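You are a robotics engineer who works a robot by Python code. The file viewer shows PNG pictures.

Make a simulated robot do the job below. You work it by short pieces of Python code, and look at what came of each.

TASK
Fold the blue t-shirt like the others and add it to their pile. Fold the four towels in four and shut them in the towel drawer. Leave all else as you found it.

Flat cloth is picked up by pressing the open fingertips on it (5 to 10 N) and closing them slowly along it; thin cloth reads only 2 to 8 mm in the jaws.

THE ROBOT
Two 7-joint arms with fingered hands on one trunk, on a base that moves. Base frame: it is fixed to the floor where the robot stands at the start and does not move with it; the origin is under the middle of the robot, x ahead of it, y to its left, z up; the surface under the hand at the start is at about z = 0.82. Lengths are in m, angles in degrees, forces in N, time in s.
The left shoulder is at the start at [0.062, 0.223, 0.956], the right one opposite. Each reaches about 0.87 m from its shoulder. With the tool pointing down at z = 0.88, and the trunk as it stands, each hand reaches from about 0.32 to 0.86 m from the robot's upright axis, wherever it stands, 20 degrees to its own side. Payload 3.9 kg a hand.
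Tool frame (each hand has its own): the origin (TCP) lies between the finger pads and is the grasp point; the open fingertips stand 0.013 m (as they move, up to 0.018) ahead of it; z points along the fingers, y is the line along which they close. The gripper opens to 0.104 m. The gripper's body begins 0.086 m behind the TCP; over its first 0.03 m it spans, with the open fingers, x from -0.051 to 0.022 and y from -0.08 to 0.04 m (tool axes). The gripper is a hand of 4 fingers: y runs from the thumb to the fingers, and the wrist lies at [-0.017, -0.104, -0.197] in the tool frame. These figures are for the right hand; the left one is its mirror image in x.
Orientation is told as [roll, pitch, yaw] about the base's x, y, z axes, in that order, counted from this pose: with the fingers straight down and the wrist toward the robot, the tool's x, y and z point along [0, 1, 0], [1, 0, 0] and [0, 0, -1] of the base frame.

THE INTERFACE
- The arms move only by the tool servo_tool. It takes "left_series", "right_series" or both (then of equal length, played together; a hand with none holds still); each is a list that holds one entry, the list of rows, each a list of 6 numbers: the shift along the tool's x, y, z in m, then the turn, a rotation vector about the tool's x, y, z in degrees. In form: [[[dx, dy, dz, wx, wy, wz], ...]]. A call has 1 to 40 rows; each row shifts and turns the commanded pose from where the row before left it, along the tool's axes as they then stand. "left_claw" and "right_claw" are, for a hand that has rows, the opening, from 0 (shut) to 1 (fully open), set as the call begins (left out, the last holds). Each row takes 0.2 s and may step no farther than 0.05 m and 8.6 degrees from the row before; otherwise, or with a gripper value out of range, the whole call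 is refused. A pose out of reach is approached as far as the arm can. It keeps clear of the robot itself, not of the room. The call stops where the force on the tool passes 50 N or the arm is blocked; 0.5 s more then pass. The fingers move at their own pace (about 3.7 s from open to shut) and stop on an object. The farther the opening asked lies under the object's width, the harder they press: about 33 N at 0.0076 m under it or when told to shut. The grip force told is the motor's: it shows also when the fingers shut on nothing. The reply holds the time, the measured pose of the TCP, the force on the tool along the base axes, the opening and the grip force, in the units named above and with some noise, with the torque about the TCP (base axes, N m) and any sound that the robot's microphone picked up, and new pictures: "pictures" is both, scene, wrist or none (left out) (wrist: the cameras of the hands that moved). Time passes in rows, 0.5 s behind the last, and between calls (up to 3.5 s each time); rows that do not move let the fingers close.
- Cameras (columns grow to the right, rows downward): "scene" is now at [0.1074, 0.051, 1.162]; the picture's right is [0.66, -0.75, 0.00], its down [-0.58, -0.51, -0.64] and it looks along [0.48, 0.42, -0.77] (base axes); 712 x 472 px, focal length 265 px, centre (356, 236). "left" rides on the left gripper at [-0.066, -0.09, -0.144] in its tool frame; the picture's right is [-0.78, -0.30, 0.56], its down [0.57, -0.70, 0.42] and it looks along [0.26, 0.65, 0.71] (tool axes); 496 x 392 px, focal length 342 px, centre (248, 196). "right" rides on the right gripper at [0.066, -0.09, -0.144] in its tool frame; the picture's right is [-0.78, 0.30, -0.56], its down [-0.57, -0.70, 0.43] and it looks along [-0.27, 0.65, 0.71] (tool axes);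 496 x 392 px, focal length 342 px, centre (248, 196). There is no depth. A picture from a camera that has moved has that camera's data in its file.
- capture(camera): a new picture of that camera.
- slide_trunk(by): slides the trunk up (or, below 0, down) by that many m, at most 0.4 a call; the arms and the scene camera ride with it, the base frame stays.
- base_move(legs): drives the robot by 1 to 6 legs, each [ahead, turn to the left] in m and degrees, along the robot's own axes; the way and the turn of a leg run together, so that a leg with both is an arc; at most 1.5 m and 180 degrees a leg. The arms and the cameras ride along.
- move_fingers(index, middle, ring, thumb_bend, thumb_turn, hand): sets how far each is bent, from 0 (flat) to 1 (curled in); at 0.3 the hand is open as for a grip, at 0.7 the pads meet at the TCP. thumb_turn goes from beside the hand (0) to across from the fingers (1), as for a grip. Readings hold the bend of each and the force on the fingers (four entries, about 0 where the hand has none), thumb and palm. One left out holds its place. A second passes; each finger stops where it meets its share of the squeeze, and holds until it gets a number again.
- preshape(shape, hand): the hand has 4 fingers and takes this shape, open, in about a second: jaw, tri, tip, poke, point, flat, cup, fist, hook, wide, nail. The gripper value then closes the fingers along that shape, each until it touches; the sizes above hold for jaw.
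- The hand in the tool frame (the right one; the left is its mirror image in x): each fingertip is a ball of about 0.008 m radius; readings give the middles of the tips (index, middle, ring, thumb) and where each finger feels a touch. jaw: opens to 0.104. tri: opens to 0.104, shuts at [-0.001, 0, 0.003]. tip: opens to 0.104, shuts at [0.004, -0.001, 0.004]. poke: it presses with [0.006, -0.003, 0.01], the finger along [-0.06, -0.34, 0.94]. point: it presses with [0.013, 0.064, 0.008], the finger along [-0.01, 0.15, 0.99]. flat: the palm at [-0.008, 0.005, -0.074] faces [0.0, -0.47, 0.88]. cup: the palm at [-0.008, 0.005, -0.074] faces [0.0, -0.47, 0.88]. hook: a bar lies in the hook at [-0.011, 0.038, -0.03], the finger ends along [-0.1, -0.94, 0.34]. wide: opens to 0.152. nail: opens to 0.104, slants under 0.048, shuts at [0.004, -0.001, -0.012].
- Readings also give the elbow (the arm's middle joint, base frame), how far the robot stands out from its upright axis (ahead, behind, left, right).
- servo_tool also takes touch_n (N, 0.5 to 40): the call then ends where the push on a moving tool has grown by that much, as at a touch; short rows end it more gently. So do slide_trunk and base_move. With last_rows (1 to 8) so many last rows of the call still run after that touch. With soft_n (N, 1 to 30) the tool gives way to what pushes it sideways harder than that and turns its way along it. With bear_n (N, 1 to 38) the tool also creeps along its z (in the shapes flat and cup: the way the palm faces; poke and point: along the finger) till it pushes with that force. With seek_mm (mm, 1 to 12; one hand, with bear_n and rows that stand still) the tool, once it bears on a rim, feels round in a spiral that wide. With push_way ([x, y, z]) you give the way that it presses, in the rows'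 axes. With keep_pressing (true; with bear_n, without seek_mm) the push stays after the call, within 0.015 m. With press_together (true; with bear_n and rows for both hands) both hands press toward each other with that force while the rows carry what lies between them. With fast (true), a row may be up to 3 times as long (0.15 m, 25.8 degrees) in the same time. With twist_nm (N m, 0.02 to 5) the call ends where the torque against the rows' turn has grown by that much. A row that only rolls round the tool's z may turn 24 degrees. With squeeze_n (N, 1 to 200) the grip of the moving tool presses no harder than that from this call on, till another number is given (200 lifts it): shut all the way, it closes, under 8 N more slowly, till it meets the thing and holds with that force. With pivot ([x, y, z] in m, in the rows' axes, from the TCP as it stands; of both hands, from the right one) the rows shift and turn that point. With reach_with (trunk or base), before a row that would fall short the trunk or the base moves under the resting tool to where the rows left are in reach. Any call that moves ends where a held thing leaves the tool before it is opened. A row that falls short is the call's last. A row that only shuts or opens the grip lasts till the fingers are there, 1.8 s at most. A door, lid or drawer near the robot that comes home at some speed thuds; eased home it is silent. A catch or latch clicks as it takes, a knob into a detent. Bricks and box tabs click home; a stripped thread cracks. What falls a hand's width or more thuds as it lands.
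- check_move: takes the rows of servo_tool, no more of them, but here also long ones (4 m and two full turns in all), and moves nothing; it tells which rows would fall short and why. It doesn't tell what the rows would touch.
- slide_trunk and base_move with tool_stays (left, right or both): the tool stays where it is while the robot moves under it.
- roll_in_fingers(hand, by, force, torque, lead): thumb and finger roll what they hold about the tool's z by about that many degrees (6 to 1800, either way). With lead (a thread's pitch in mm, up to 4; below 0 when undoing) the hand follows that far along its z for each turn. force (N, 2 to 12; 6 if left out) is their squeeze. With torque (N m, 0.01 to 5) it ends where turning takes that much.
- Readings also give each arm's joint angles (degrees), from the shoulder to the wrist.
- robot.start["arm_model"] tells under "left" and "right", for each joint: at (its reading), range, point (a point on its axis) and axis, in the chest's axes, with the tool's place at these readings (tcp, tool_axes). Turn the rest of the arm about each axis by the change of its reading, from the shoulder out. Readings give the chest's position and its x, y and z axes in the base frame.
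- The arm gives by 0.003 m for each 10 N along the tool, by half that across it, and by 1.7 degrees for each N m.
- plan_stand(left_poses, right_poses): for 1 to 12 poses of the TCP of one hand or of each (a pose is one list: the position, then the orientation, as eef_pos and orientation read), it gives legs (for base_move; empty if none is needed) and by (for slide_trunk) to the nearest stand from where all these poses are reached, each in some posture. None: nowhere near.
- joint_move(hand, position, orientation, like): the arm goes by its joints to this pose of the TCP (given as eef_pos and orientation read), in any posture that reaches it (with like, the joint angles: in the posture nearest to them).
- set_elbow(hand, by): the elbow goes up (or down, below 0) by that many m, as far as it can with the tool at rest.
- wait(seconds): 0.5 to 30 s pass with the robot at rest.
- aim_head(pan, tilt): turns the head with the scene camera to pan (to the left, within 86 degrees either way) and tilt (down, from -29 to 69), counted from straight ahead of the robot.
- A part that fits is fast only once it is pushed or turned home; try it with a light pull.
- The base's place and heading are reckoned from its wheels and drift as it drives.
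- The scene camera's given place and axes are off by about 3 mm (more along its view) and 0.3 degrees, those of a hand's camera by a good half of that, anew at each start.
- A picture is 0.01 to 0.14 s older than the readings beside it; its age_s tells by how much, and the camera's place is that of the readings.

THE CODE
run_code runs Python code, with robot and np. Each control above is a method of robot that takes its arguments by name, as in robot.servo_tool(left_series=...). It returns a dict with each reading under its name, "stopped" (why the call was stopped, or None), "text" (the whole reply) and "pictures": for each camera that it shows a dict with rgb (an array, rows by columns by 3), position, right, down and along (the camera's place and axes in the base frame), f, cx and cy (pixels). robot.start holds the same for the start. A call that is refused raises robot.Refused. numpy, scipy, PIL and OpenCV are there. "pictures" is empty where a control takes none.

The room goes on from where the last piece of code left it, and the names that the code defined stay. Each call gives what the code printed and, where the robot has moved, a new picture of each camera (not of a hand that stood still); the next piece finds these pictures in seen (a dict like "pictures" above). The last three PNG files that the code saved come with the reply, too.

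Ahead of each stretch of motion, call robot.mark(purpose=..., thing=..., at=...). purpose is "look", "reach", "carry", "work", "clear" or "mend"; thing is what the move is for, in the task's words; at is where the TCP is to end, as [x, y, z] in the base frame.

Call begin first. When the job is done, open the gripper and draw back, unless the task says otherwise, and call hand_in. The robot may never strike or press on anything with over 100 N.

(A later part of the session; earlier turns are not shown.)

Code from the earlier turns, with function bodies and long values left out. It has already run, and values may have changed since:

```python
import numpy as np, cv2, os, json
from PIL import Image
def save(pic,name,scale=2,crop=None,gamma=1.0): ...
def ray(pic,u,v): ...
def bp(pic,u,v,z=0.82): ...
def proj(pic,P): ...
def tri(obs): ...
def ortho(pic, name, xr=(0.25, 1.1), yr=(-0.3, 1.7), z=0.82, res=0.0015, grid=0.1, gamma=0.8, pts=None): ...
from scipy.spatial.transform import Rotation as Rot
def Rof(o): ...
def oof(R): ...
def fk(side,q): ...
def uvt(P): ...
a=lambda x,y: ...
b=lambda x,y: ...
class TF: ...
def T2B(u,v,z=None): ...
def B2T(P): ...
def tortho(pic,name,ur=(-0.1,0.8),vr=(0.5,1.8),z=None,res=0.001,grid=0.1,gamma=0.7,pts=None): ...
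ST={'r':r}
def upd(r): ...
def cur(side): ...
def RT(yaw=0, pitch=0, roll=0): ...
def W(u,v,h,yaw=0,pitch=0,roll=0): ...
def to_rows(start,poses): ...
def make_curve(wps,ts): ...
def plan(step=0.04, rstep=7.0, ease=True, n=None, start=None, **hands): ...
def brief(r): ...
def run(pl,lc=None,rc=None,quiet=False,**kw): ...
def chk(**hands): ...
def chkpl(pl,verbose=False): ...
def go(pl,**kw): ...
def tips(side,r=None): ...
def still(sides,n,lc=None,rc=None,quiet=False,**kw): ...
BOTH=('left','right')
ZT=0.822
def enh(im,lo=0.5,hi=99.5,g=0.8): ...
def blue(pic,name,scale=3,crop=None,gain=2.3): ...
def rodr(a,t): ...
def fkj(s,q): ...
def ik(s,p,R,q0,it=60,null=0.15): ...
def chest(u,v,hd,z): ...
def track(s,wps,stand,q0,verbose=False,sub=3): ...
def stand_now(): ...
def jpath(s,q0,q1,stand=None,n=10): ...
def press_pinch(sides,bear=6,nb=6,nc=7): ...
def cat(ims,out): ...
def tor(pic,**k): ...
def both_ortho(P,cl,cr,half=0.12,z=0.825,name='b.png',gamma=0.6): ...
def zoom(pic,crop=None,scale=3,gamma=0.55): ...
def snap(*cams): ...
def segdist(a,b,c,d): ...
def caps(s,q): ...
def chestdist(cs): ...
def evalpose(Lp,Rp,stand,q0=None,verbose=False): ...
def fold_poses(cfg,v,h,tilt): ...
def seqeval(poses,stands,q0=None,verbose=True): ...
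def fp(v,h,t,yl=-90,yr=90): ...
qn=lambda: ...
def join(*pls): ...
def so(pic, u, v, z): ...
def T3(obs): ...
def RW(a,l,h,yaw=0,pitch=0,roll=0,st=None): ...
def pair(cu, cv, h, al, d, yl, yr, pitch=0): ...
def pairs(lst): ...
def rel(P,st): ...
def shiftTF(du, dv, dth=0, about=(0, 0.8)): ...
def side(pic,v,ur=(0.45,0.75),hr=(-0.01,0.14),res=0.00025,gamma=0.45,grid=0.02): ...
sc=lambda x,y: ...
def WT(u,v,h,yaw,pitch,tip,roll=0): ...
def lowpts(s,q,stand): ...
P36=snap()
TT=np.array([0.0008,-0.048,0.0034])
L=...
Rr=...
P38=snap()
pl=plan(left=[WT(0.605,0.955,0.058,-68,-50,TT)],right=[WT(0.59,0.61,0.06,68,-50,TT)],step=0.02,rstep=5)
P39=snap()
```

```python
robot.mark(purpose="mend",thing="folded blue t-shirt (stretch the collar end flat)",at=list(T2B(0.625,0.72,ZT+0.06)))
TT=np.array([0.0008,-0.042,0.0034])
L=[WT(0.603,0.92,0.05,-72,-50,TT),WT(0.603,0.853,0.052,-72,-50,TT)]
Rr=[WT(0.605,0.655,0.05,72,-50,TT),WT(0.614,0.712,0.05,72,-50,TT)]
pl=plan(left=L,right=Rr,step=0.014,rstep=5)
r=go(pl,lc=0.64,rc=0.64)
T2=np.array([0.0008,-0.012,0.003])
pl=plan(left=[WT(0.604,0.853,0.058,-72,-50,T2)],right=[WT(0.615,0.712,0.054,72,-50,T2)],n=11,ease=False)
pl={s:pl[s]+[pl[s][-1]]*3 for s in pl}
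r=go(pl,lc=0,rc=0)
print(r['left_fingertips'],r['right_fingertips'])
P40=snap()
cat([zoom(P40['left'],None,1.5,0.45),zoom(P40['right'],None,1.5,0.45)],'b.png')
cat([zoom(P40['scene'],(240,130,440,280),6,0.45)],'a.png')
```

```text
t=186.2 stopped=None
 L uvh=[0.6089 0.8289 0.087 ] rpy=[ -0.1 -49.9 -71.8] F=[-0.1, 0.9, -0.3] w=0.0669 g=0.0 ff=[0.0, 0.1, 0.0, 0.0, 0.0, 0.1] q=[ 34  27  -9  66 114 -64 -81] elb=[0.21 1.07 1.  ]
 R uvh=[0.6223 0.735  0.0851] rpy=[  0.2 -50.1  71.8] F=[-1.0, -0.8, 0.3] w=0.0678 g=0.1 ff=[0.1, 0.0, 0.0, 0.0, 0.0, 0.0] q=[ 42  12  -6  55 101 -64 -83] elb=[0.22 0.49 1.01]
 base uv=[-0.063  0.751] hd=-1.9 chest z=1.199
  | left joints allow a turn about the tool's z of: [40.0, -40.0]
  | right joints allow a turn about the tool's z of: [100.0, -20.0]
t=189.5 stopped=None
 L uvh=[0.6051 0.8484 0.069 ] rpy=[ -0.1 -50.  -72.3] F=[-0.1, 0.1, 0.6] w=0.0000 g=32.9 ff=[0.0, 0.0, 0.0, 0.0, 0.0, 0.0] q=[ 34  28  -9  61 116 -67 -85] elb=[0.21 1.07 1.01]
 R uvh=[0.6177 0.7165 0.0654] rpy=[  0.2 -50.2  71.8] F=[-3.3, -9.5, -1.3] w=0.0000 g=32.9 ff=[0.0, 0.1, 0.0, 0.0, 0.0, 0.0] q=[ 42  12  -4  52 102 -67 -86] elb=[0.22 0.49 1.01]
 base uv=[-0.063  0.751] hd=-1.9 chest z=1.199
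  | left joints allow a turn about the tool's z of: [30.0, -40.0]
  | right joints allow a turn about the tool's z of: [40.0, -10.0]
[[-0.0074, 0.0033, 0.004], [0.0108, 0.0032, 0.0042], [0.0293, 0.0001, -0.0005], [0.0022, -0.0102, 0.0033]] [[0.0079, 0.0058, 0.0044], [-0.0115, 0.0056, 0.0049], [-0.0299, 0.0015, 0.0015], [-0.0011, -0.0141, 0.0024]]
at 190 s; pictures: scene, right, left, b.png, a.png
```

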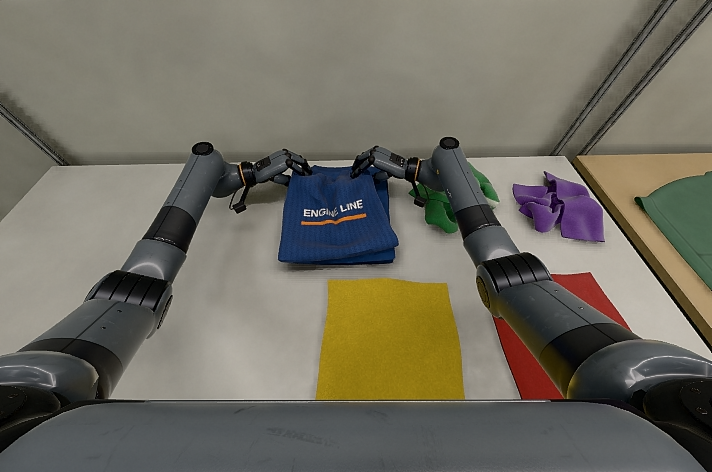

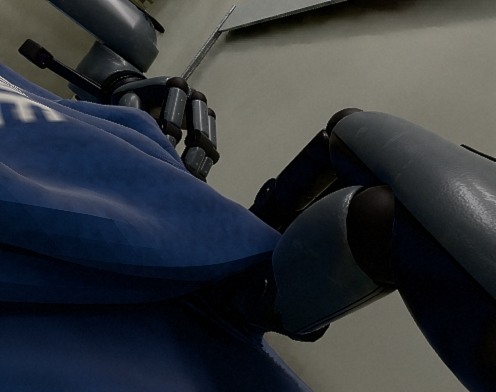

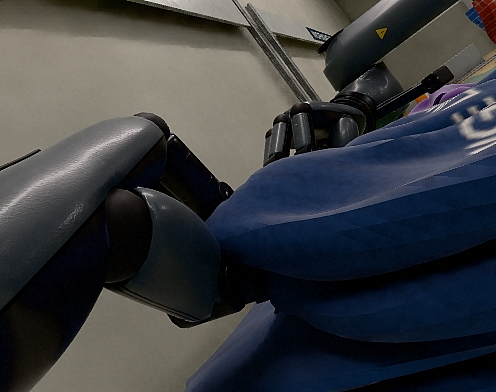

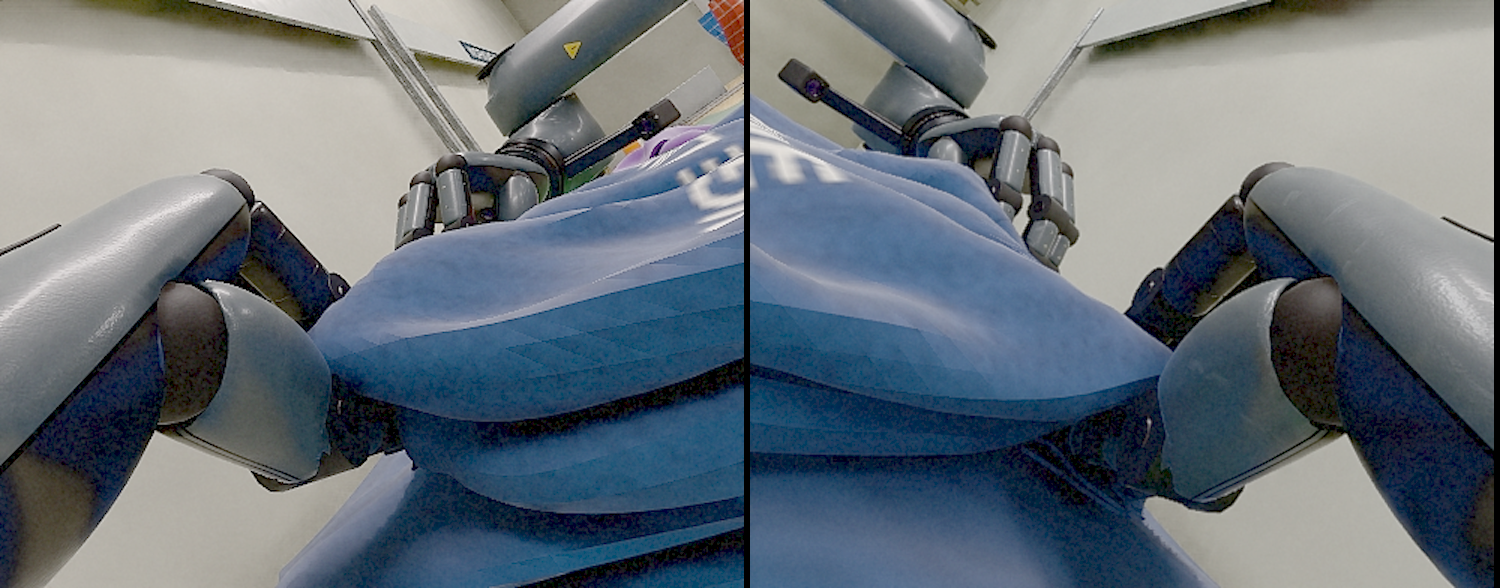

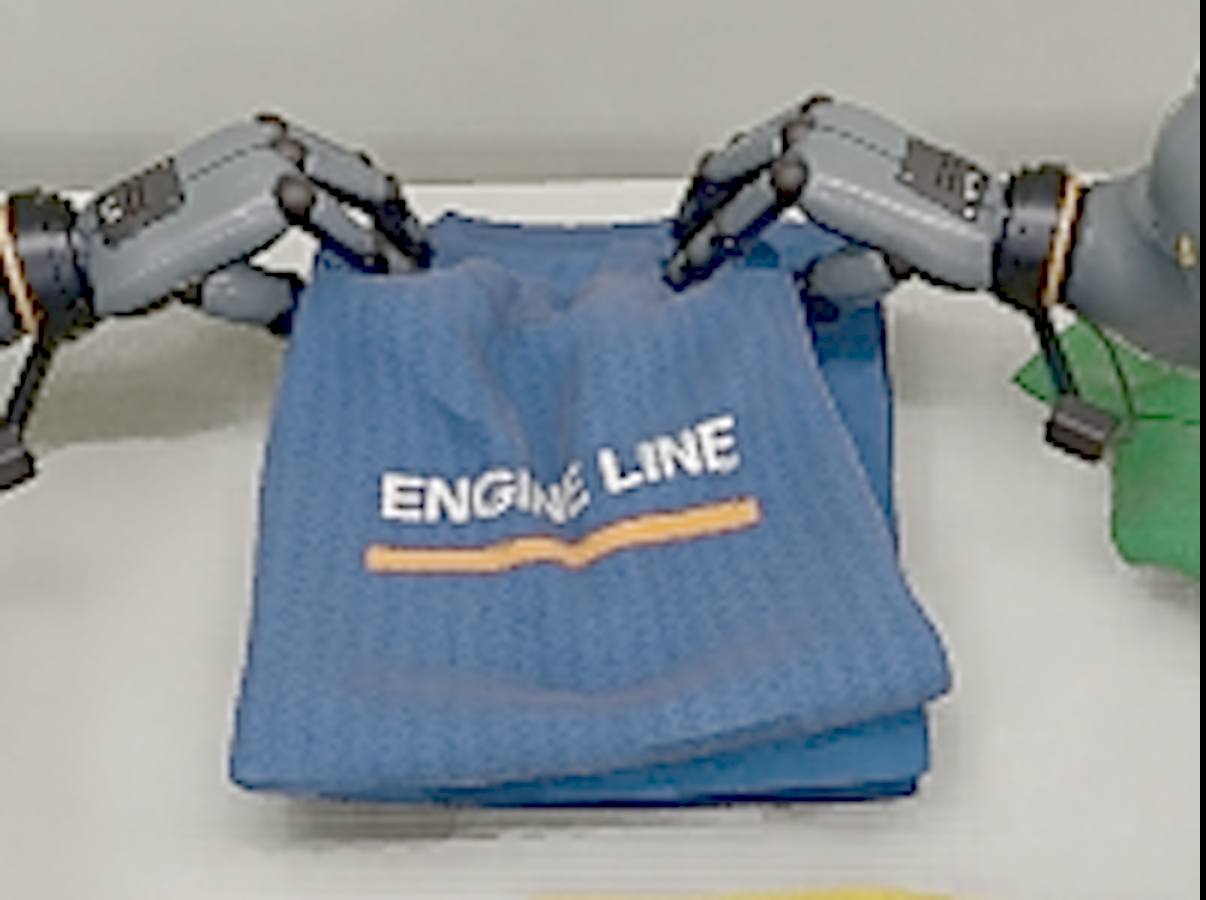

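```python
pl=plan(left=[W(0.605,0.853,0.092,-72,-50)],right=[W(0.617,0.708,0.09,72,-50)],n=4,ease=False)
r=go(pl,touch_n=8)
print(r['left_fingertips'],r['right_fingertips'])
P41=snap()
cat([zoom(P41['left'],None,1.5,0.45),zoom(P41['right'],None,1.5,0.45)],'b.png')
```

```text
t=193.6 stopped=None
 L uvh=[0.6051 0.853  0.0917] rpy=[ -0.1 -49.9 -71.7] F=[0.1, -0.1, -0.4] w=0.0000 g=33.3 ff=[0.0, 0.1, 0.0, 0.1, 0.1, 0.0] q=[ 33  30  -9  67 116 -65 -81] elb=[0.2  1.08 1.01]
 R uvh=[0.6167 0.7086 0.0886] rpy=[  0.1 -49.5  71.9] F=[-1.1, 0.0, -0.5] w=0.0000 g=32.9 ff=[0.0, 0.1, 0.1, 0.0, 0.1, 0.1] q=[ 40  16  -7  59 103 -65 -81] elb=[0.22 0.47 1.01]
 base uv=[-0.063  0.751] hd=-1.9 chest z=1.199
  | left joints allow a turn about the tool's z of: [40.0, -40.0]
  | right joints allow a turn about the tool's z of: [120.0, -20.0]
[[-0.0074, 0.0033, 0.004], [0.0108, 0.0032, 0.0042], [0.0293, 0.0001, -0.0005], [0.0025, -0.0087, 0.0025]] [[0.0079, 0.0058, 0.0044], [-0.0108, 0.0051, 0.0038], [-0.0291, 0.0, 0.0002], [-0.0012, -0.0149, 0.0049]]
at 194 s; pictures: scene, right, left, b.png
```

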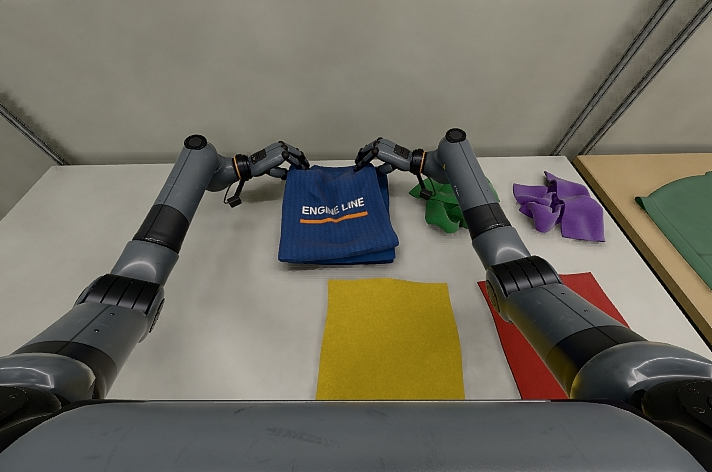

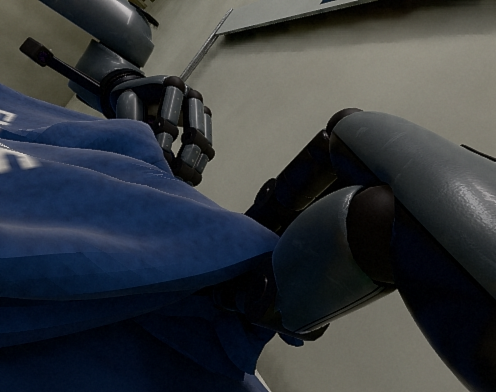

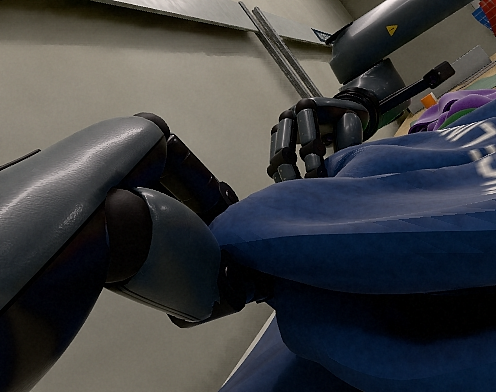

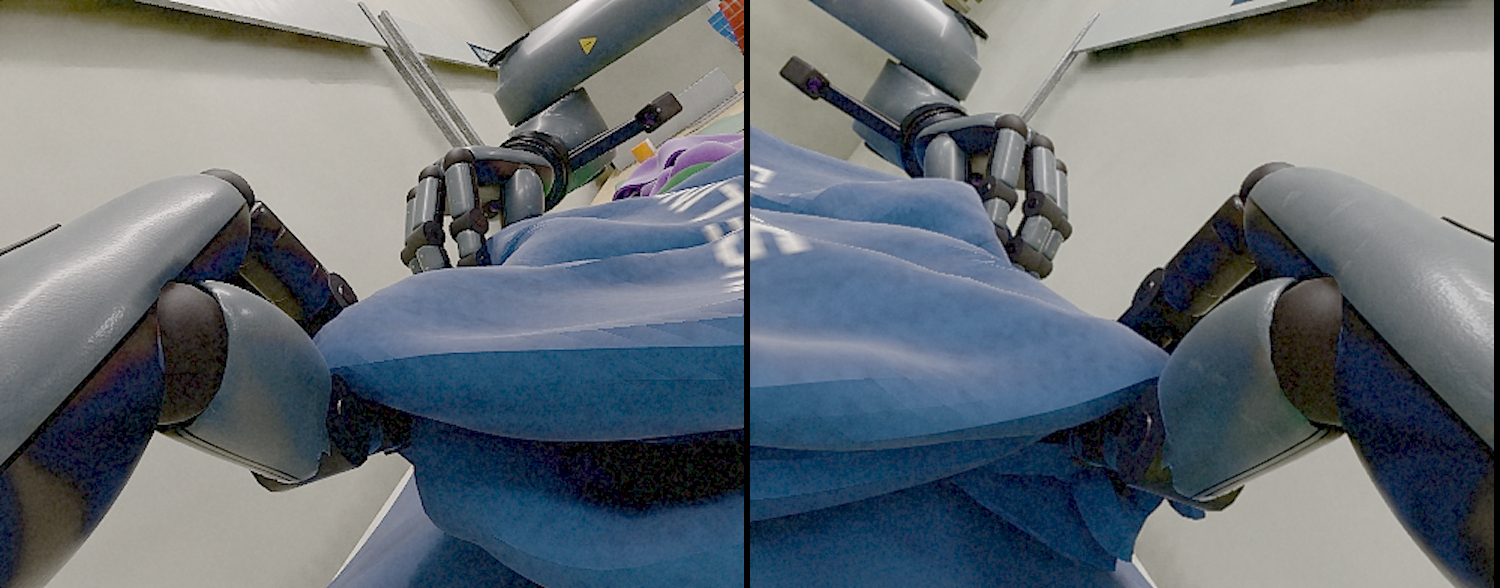

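```python
pl=plan(left=[W(0.607,0.885,0.112,-72,-50)],right=[W(0.615,0.675,0.112,72,-50)],n=6,ease=False)
r=go(pl,touch_n=3)
print(r['left_fingertips'],r['right_fingertips'])
P42=snap()
cat([zoom(P42['left'],None,1.5,0.45),zoom(P42['right'],None,1.5,0.45)],'b.png')
cat([zoom(P42['scene'],(240,130,440,280),6,0.45)],'a.png')
```

```text
t=196.1 stopped=stopped in row 6 (left hand): the force on the tool changed by as much as was asked; the commanded pose now lies on the row's line, as far along as the tool got
 L uvh=[0.6077 0.8836 0.1113] rpy=[ -0.3 -50.4 -72. ] F=[0.2, -2.6, -0.7] w=0.0000 g=32.9 ff=[0.0, 0.1, 0.0, 0.1, 0.1, 0.1] q=[ 33  32  -6  66 118 -69 -80] elb=[0.21 1.1  1.02]
 R uvh=[0.6151 0.6773 0.1119] rpy=[ -0.4 -50.1  72. ] F=[-1.1, 2.7, -0.7] w=0.0000 g=32.9 ff=[0.1, 0.0, 0.1, 0.1, 0.0, 0.0] q=[ 39  19  -5  63 104 -68 -78] elb=[0.21 0.45 1.01]
 base uv=[-0.063  0.751] hd=-1.9 chest z=1.199
  | left joints allow a turn about the tool's z of: [40.0, -40.0]
  | right joints allow a turn about the tool's z of: [230.0, -30.0]
  | stopped in row 6 (left hand): the force on the tool changed by as much as was asked; the commanded pose now lies on the row's line, as far along as the tool got
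[[-0.0074, 0.0033, 0.004], [0.0108, 0.0032, 0.0042], [0.0293, 0.0001, -0.0005], [0.0025, -0.0087, 0.0025]] [[0.0079, 0.0058, 0.0044], [-0.0108, 0.0051, 0.0038], [-0.0291, 0.0, 0.0002], [-0.0012, -0.0149, 0.0049]]
at 196 s; pictures: scene, right, left, b.png, a.png
```

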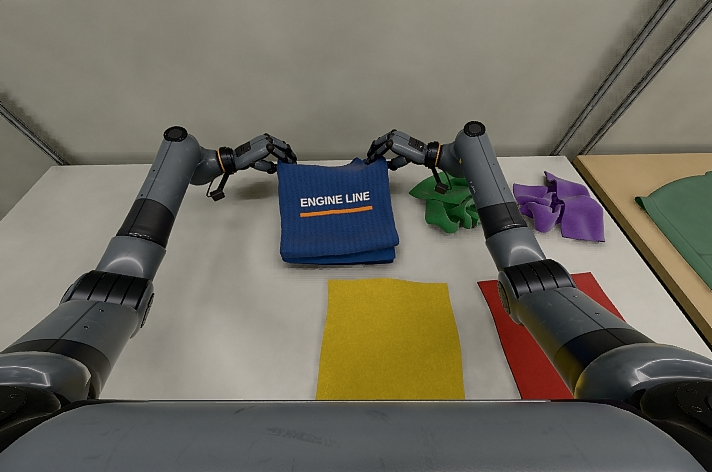

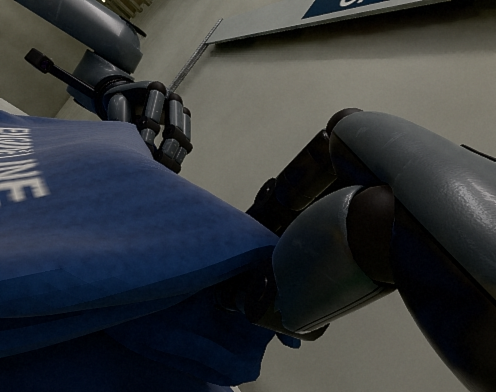

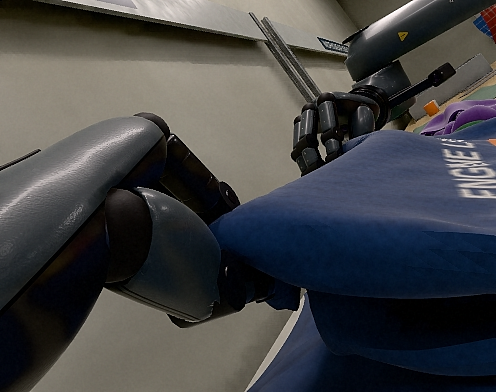

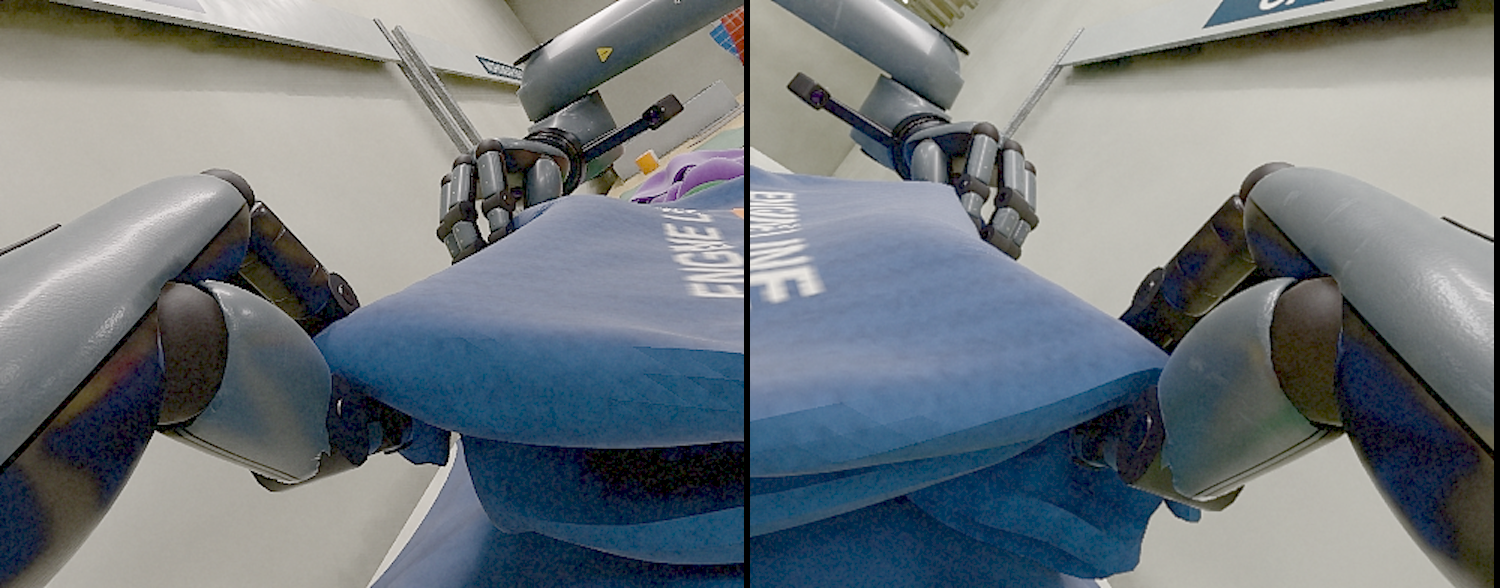

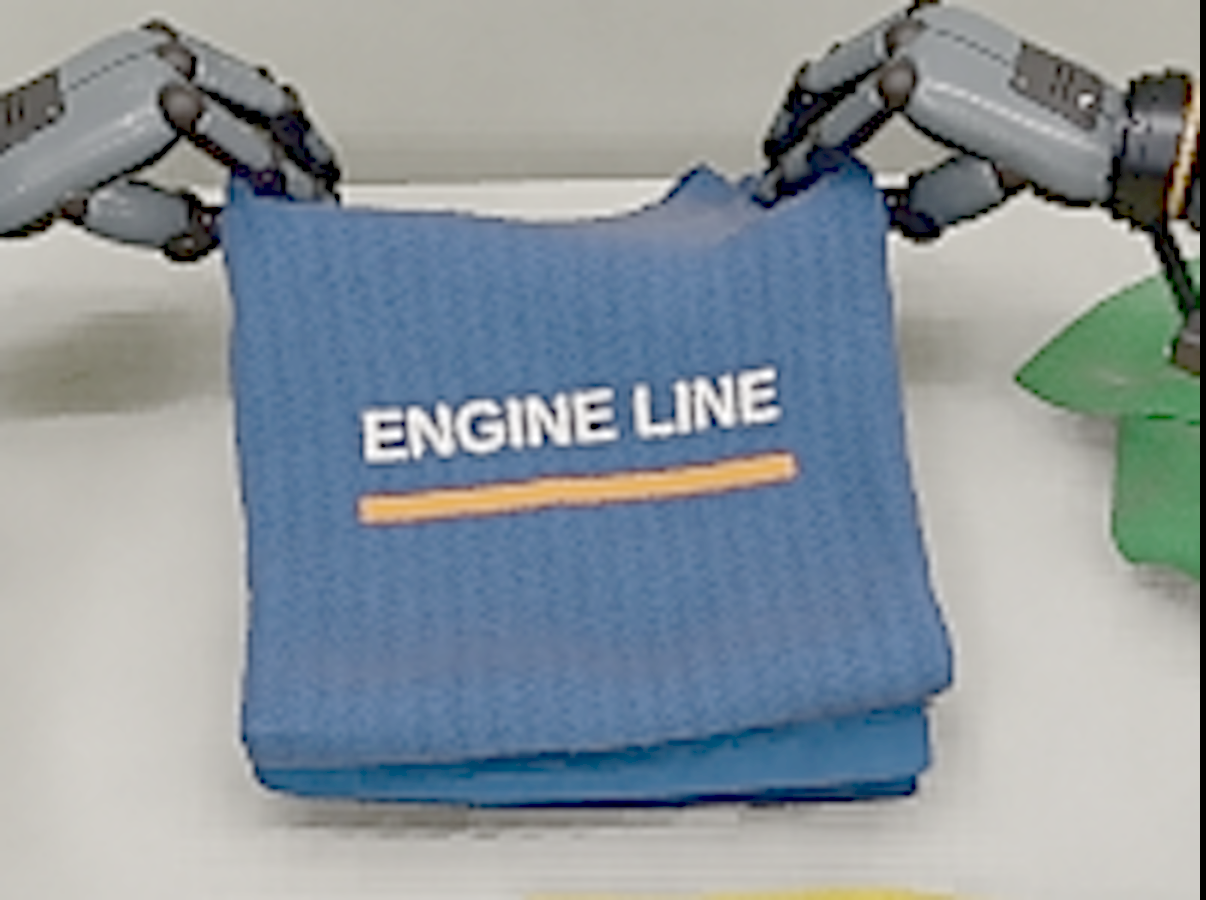

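```python
cat([zoom(P42['left'],(220,250,496,392),5,0.33)],'a.png');cat([zoom(P42['right'],(40,250,316,392),5,0.33)],'b.png')
def rollv(w,ang):
    # turn a pose about the table's v axis through its TCP; ang>0 lifts the far (+u) side
    ax=np.array([-np.sin(TF.th),np.cos(TF.th),0]);return (w[0],Rot.from_rotvec(-ax*np.radians(ang)).as_matrix()@w[1])
for a in (30,50,70):
    o=evalpose(rollv(W(0.607,0.882,0.10,-72,-50),a),rollv(W(0.615,0.679,0.10,72,-50),a),stand_now(),qn(),True)
    print({s:lowpts(s,o['q'][s],stand_now()) for s in BOTH})
```

```text
(np.float64(-0.06550923213391352), np.float64(0.7495615493564137), np.float64(-1.8527571029142378), np.float64(1.1986)) err 0.000 mg 36 chest 0.044 arms 0.131 {'left': [29, 20, 10, 65, 109, -79, -112], 'right': [35, 13, 3, 61, 107, -73, -114]}
{'left': {'elb': array([0.19 , 1.053, 0.157]), 'fore_end': array([0.528, 1.1  , 0.17 ]), 'wrist': array([0.536, 1.097, 0.109])}, 'right': {'elb': array([0.197, 0.473, 0.165]), 'fore_end': array([0.539, 0.463, 0.17 ]), 'wrist': array([0.545, 0.468, 0.11 ])}}
(np.float64(-0.06550923213391352), np.float64(0.7495615493564137), np.float64(-1.8527571029142378), np.float64(1.1986)) err 0.000 mg 29 chest 0.040 arms 0.131 {'left': [31, 17, 15, 60, 110, -86, -135], 'right': [36, 10, 9, 56, 108, -80, -138]}
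{'left': {'elb': array([0.198, 1.039, 0.159]), 'fore_end': array([0.534, 1.105, 0.153]), 'wrist': array([0.54 , 1.094, 0.092])}, 'right': {'elb': array([0.201, 0.485, 0.165]), 'fore_end': array([0.541, 0.454, 0.148]), 'wrist': array([0.544, 0.466, 0.088])}}
(np.float64(-0.06550923213391352), np.float64(0.7495615493564137), np.float64(-1.8527571029142378), np.float64(1.1986)) err 0.000 mg 9 chest 0.040 arms 0.131 {'left': [35, 15, 21, 50, 108, -95, -159], 'right': [42, 8, 17, 44, 105, -90, -163]}
{'left': {'elb': array([0.214, 1.027, 0.169]), 'fore_end': array([0.543, 1.112, 0.124]), 'wrist': array([0.544, 1.096, 0.065])}, 'right': {'elb': array([0.223, 0.497, 0.185]), 'fore_end': array([0.557, 0.448, 0.129]), 'wrist': array([0.555, 0.466, 0.07 ])}}
at 196 s; pictures: a.png, b.png
```

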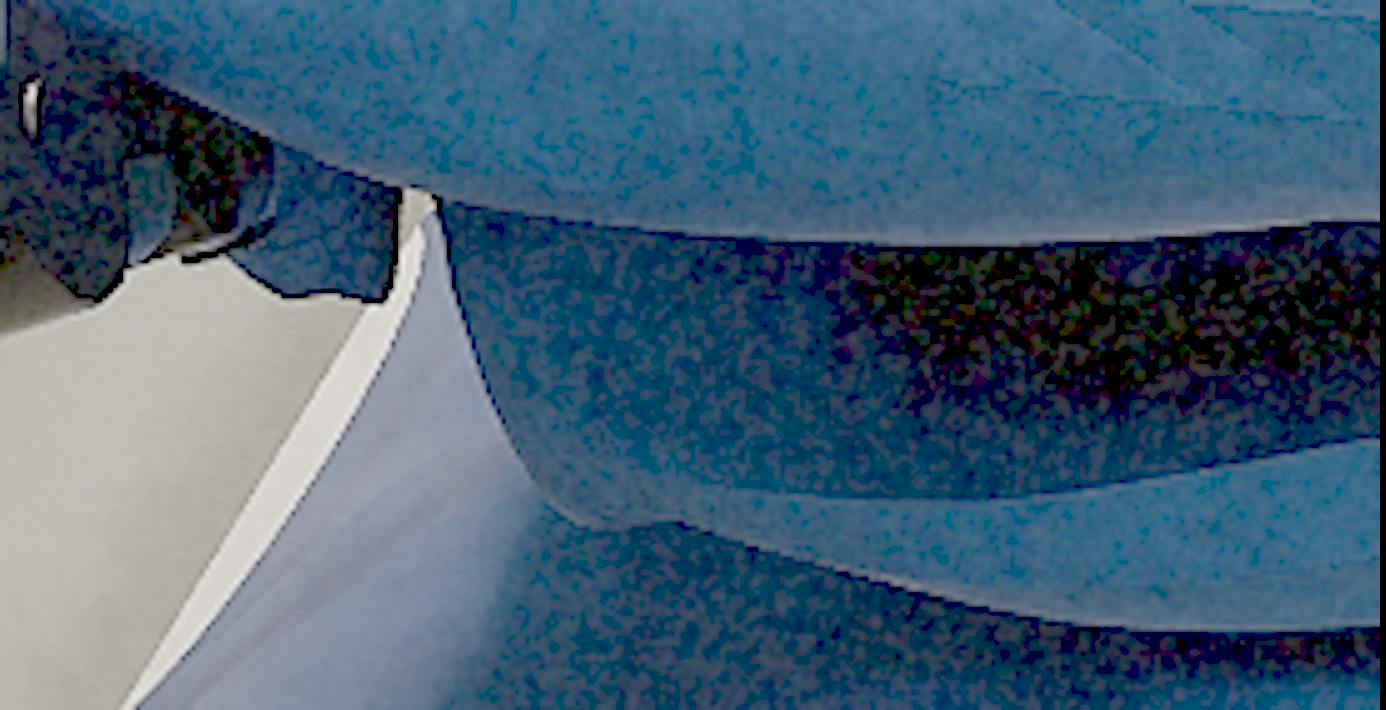

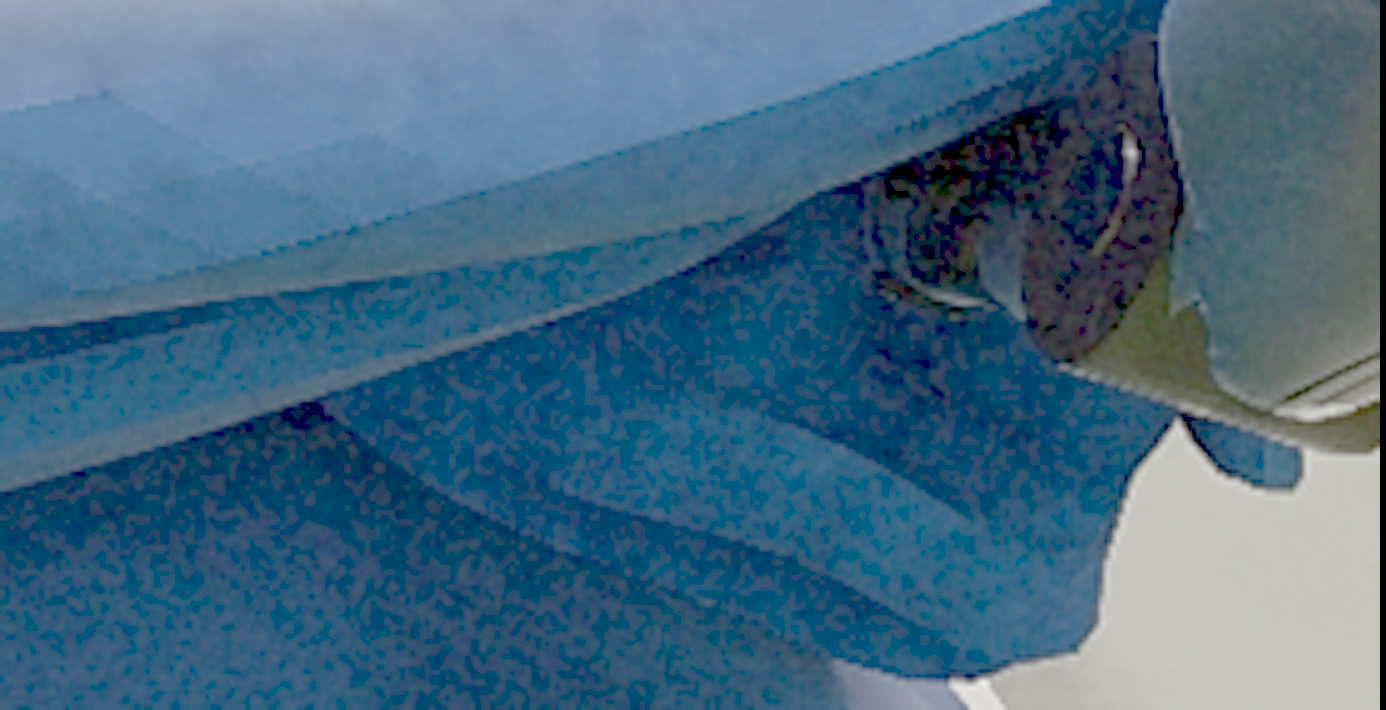

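```python
def onplane_u(pic,x,y,u):
    o,d=ray(pic,x,y);a=B2T(o);b=B2T(o+d)-a;t=(u-a[0])/b[0];return np.round(a+b*t,3)
for u in (0.70,0.78): print(u,onplane_u(P42['right'],300,12,u),onplane_u(P42['right'],210,44,u),onplane_u(P39['left'],250,20,u))
print(T3([(P39['right'],192,28),(P42['right'],209,44),(P36['right'],169,10)]))
st=stand_now()
pp=[pair(0.37,0.772,0.075,0,0.22,0,0,-50),pair(0.40,0.772,0.06,0,0.22,0,0,-50),pair(0.51,0.772,0.17,0,0.22,0,0,-45),pair(0.62,0.772,0.30,0,0.22,0,0,-40),pair(0.68,0.772,0.40,0,0.22,0,0,-35),pair(0.33,0.772,0.075,0,0.22,0,0,-50)]
res=seqeval(pp,[st]*6,qn())
print({s:lowpts(s,res[0]['q'][s],st) for s in BOTH})
```

```text
0.7 [0.7   1.029 1.256] [0.7   1.35  1.223] [0.7   0.482 1.212]
0.78 [0.78  1.224 1.376] [0.78  1.673 1.328] [0.78  0.26  1.315]
(array([0.794, 1.752, 0.527]), [array([0.5, 0.6]), array([-1.,  0.]), array([ 0.6, -0.5])])
(np.float64(-0.06550923213391352), np.float64(0.7495615493564137), np.float64(-1.8527571029142378), np.float64(1.1986)) err 0.000 mg 3 chest -0.095 arms 0.048 {'left': [-55, -16, -34, 131, -11, 0, -18], 'right': [-57, -20, -43, 128, -2, 0, -36]}
(np.float64(-0.06550923213391352), np.float64(0.7495615493564137), np.float64(-1.8527571029142378), np.float64(1.1986)) err 0.002 mg 0 chest -0.095 arms 0.050 {'left': [-47, -18, -29, 125, -12, 0, -15], 'right': [-49, -23, -37, 123, -1, -1, -34]}
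(np.float64(-0.06550923213391352), np.float64(0.7495615493564137), np.float64(-1.8527571029142378), np.float64(1.1986)) err 0.000 mg 21 chest 0.024 arms 0.048 {'left': [-5, 13, -26, 123, -39, -43, 45], 'right': [2, 11, -35, 117, -45, -48, 52]}
(np.float64(-0.06550923213391352), np.float64(0.7495615493564137), np.float64(-1.8527571029142378), np.float64(1.1986)) err 0.000 mg 32 chest 0.034 arms 0.048 {'left': [29, 16, -18, 112, -13, -66, 34], 'right': [35, 11, -26, 105, -18, -66, 39]}
(np.float64(-0.06550923213391352), np.float64(0.7495615493564137), np.float64(-1.8527571029142378), np.float64(1.1986)) err 0.000 mg 35 chest 0.048 arms 0.048 {'left': [53, 19, -13, 96, 0, -76, 30], 'right': [59, 12, -19, 89, -3, -74, 34]}
(np.float64(-0.06550923213391352), np.float64(0.7495615493564137), np.float64(-1.8527571029142378), np.float64(1.1986)) err 0.000 mg 17 chest -0.023 arms 0.048 {'left': [-28, 47, -44, 127, -88, -52, 108], 'right': [-22, 36, -51, 123, -89, -51, 99]}
{'left': {'elb': array([-0.186,  0.855,  0.187]), 'fore_end': array([0.153, 0.838, 0.141]), 'wrist': array([0.152, 0.896, 0.122])}, 'right': {'elb': array([-0.186,  0.675,  0.198]), 'fore_end': array([0.153, 0.696, 0.156]), 'wrist': array([0.151, 0.646, 0.121])}}
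at 196 s; pictures: none, as the robot has not moved
```

```python
robot.mark(purpose="mend",thing="folded blue t-shirt (grip anew at the closed edge)",at=list(T2B(0.40,0.665,ZT+0.06)))
pl=plan(left=[W(0.603,0.882,0.082,-72,-50)],right=[W(0.611,0.679,0.082,72,-50)],n=4)
r=go(pl,quiet=True)
pl=plan(left=[W(0.606,0.875,0.092,-72,-50)],right=[W(0.614,0.686,0.092,72,-50)],n=5,ease=False)
pl2=plan(left=[W(0.592,0.955,0.092,-72,-50),W(0.52,0.965,0.125,-35,-45),W(0.43,0.90,0.125,-8,-42)],right=[W(0.598,0.605,0.095,72,-50),W(0.53,0.585,0.13,35,-45),W(0.45,0.65,0.125,8,-42)],step=0.025,rstep=7,start={s:pl[s][-1] for s in BOTH})
r=go(join(pl,pl2),lc=0.55,rc=0.55)
r=upd(robot.base_move(legs=[[-0.105,0]]));brief(r)
P43=snap()
cat([zoom(P43['left'],None,1.5,0.45),zoom(P43['right'],None,1.5,0.45)],'b.png')
cat([zoom(P43['scene'],(240,110,440,260),6,0.45)],'a.png')
```

```text
t=202.6 stopped=None
 L uvh=[0.4301 0.8998 0.1249] rpy=[  0.  -41.9  -7.9] F=[-0.3, 0.0, 0.2] w=0.0567 g=0.1 ff=[0.1, 0.0, 0.1, 0.0, 0.0, 0.1] q=[-30  -1 -23 136 -15 -30   4] elb=[-0.11  0.95  0.93]
 R uvh=[0.4495 0.6498 0.1254] rpy=[  0.2 -41.6   7.8] F=[-0.6, -0.6, 0.7] w=0.0564 g=0.1 ff=[0.1, 0.1, 0.0, 0.1, 0.0, 0.1] q=[-21  -4 -32 127 -28 -32  14] elb=[-0.08  0.57  0.92]
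 base uv=[-0.063  0.751] hd=-1.9 chest z=1.199
  | left joints allow a turn about the tool's z of: [310.0, 0.0]
  | right joints allow a turn about the tool's z of: [0.0, -320.0]
t=204.4 stopped=None
 L uvh=[0.3233 0.9033 0.1244] rpy=[  0.  -41.9  -8.1] F=[-0.4, 0.2, 0.2] w=0.0567 g=0.0 ff=[0.0, 0.1, 0.0, 0.1, 0.0, 0.0] q=[-30  -1 -23 136 -15 -30   4] elb=[-0.22  0.95  0.93]
 R uvh=[0.3426 0.653  0.1248] rpy=[  0.2 -41.5   7.9] F=[-0.6, -0.7, 0.1] w=0.0564 g=0.1 ff=[0.1, 0.1, 0.0, 0.1, 0.0, 0.1] q=[-21  -4 -31 127 -28 -32  14] elb=[-0.19  0.57  0.92]
 base uv=[-0.172  0.755] hd=-2.2 chest z=1.199
at 204 s; pictures: scene, right, left, b.png, a.png
```

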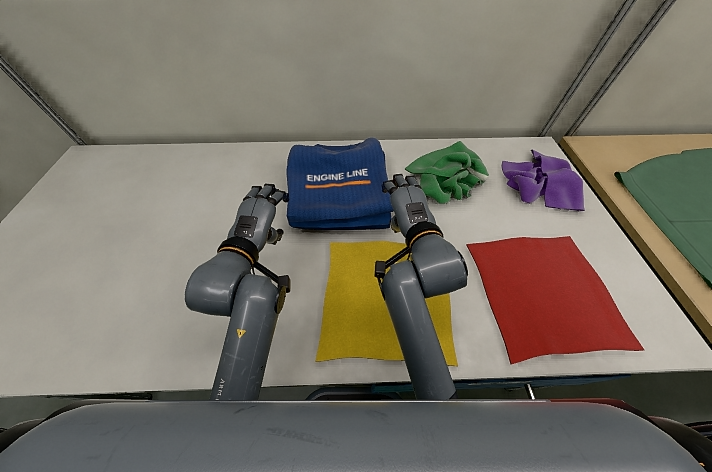

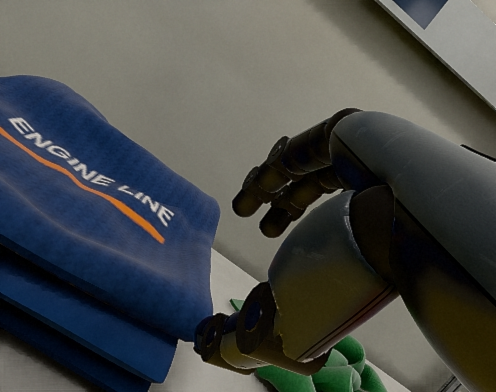

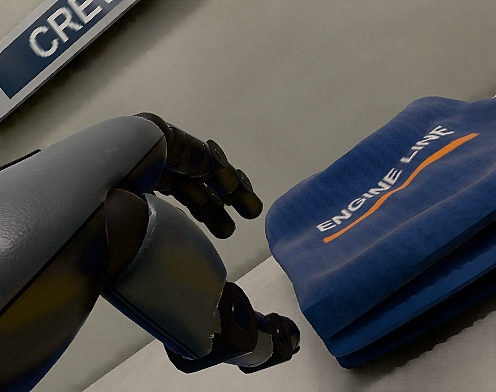

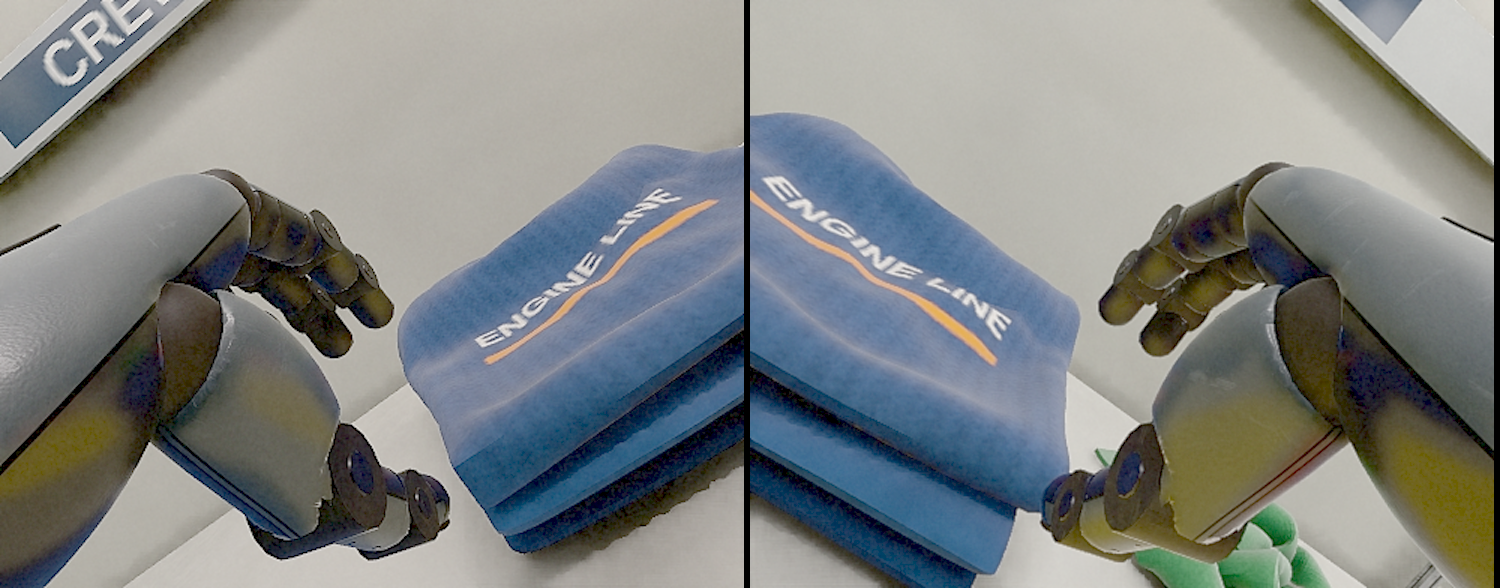

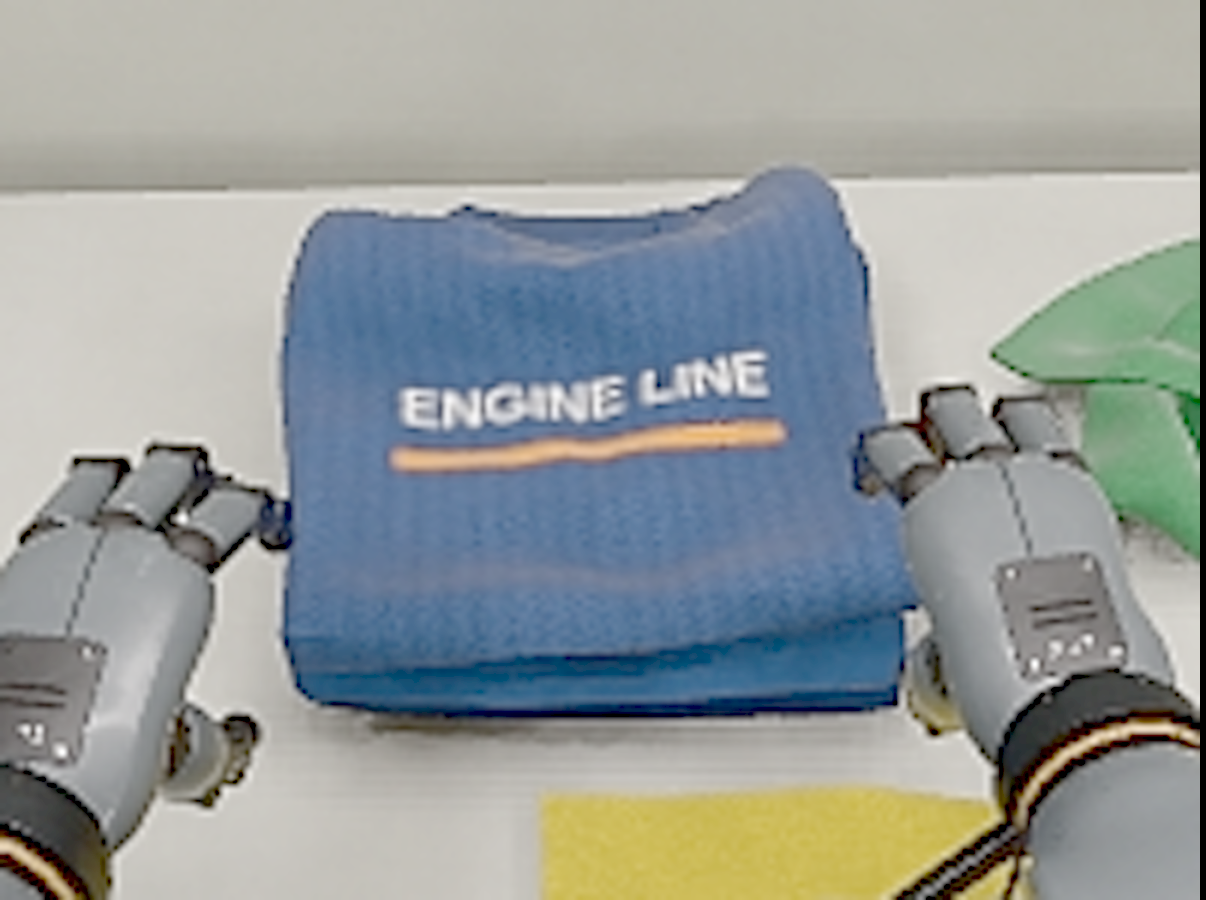

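```python
sc=lambda x,y:(P43['scene'],240+x/6,110+y/6)
print('L top corner',T3([sc(283,635),(P43['left'],455/1.5,463/1.5)]))
print('L bottom corner',T3([sc(297,672),(P43['left'],487/1.5,510/1.5)]))
print('L pile corner',T3([sc(310,703),(P43['left'],505/1.5,536/1.5)]))
print('R bottom',T3([sc(903,610),(P43['right'],(1015-750)/1.5,510/1.5)]))
print('R pile corner',T3([sc(900,690),(P43['right'],(995-750)/1.5,574/1.5)]))
print('logo L',T3([sc(392,460),(P43['left'],487/1.5,360/1.5)]),'logo R',T3([sc(785,432),(P43['right'],(995-750)/1.5,360/1.5)]))
def track0(s,wps,null=0.02):
    st=stand_now();cp,cR=chest(*st);q=np.radians(ST['r'][s+'_joint angles'])
    for p,R in wps:
        q,e,pt=ik(s,cR.T@(p-cp),cR.T@R,q,null=null);print(s,round(e,4),np.round(np.degrees(q)),lowpts(s,np.degrees(q),st))
track0('left',[W(0.35,0.875,0.07,-10,-45),W(0.40,0.875,0.06,-10,-45)]);track0('right',[W(0.37,0.67,0.07,10,-45),W(0.425,0.67,0.06,10,-45)])
```

```text
L top corner (array([0.38 , 0.907, 0.062]), [array([-0.3, -0. ]), array([ 0.9, -0.4])])
L bottom corner (array([0.385, 0.909, 0.031]), [array([-0.6, -0. ]), array([ 2. , -0.9])])
L pile corner (array([0.376, 0.907, 0.02 ]), [array([-1.3, -0.1]), array([ 4.4, -2. ])])
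R bottom (array([0.416, 0.638, 0.024]), [array([-0.2, -0. ]), array([0.5, 0.4])])
R pile corner (array([0.369, 0.642, 0.025]), [array([1. , 0.3]), array([-2.8, -3.1])])
logo L (array([0.486, 0.87 , 0.057]), [array([-0., -0.]), array([ 0.1, -0. ])]) logo R (array([0.503, 0.69 , 0.052]), [array([-1. ,  0.2]), array([2.6, 1.2])])
left 0.0 [-27.  -4. -22. 123. -15. -17.   4.] {'elb': array([-0.202,  0.939,  0.108]), 'fore_end': array([0.132, 0.868, 0.131]), 'wrist': array([0.143, 0.928, 0.135])}
left 0.0 [-17.  -5. -17. 114. -13. -17.   4.] {'elb': array([-0.151,  0.939,  0.094]), 'fore_end': array([0.182, 0.868, 0.121]), 'wrist': array([0.193, 0.928, 0.125])}
right 0.0 [-20.  -7. -27. 113. -29. -17.  15.] {'elb': array([-0.178,  0.582,  0.099]), 'fore_end': array([0.151, 0.675, 0.119]), 'wrist': array([0.163, 0.616, 0.135])}
right 0.0 [ -9.  -9. -22. 102. -27. -16.  16.] {'elb': array([-0.124,  0.584,  0.092]), 'fore_end': array([0.206, 0.674, 0.109]), 'wrist': array([0.218, 0.616, 0.125])}
at 204 s; pictures: none, as the robot has not moved
```

```python
TT=np.array([0.0,-0.036,0.0034])
L=[WT(0.345,0.877,0.05,-8,-48,TT),WT(0.368,0.875,0.045,-8,-48,TT),WT(0.404,0.872,0.046,-8,-48,TT)]
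Rr=[WT(0.36,0.668,0.052,8,-48,TT),WT(0.39,0.67,0.045,8,-48,TT),WT(0.427,0.673,0.046,8,-48,TT)]
pl=plan(left=L,right=Rr,step=0.016,rstep=5)
r=go(pl)
P44=snap()
cat([zoom(P44['left'],None,1.5,0.45),zoom(P44['right'],None,1.5,0.45)],'b.png')
```

```text
t=207.6 stopped=None
 L uvh=[0.4248 0.8695 0.0755] rpy=[ -0.2 -48.   -7.9] F=[-0.5, -0.2, -0.1] w=0.0567 g=0.0 ff=[0.1, 0.0, 0.0, 0.0, 0.0, 0.1] q=[-11  -1 -18 106 -38 -13  34] elb=[-0.13  0.96  0.91]
 R uvh=[0.448  0.6766 0.0756] rpy=[ -0.3 -48.2   8. ] F=[-0.8, -0.2, 0.1] w=0.0564 g=0.1 ff=[0.1, 0.0, 0.0, 0.0, 0.1, 0.0] q=[  3  12 -31  94 -63 -23  76] elb=[-0.07  0.48  0.92]
 base uv=[-0.172  0.755] hd=-2.2 chest z=1.200
  | left joints allow a turn about the tool's z of: [340.0, 0.0]
  | right joints allow a turn about the tool's z of: [30.0, -270.0]
at 208 s; pictures: scene, right, left, b.png
```

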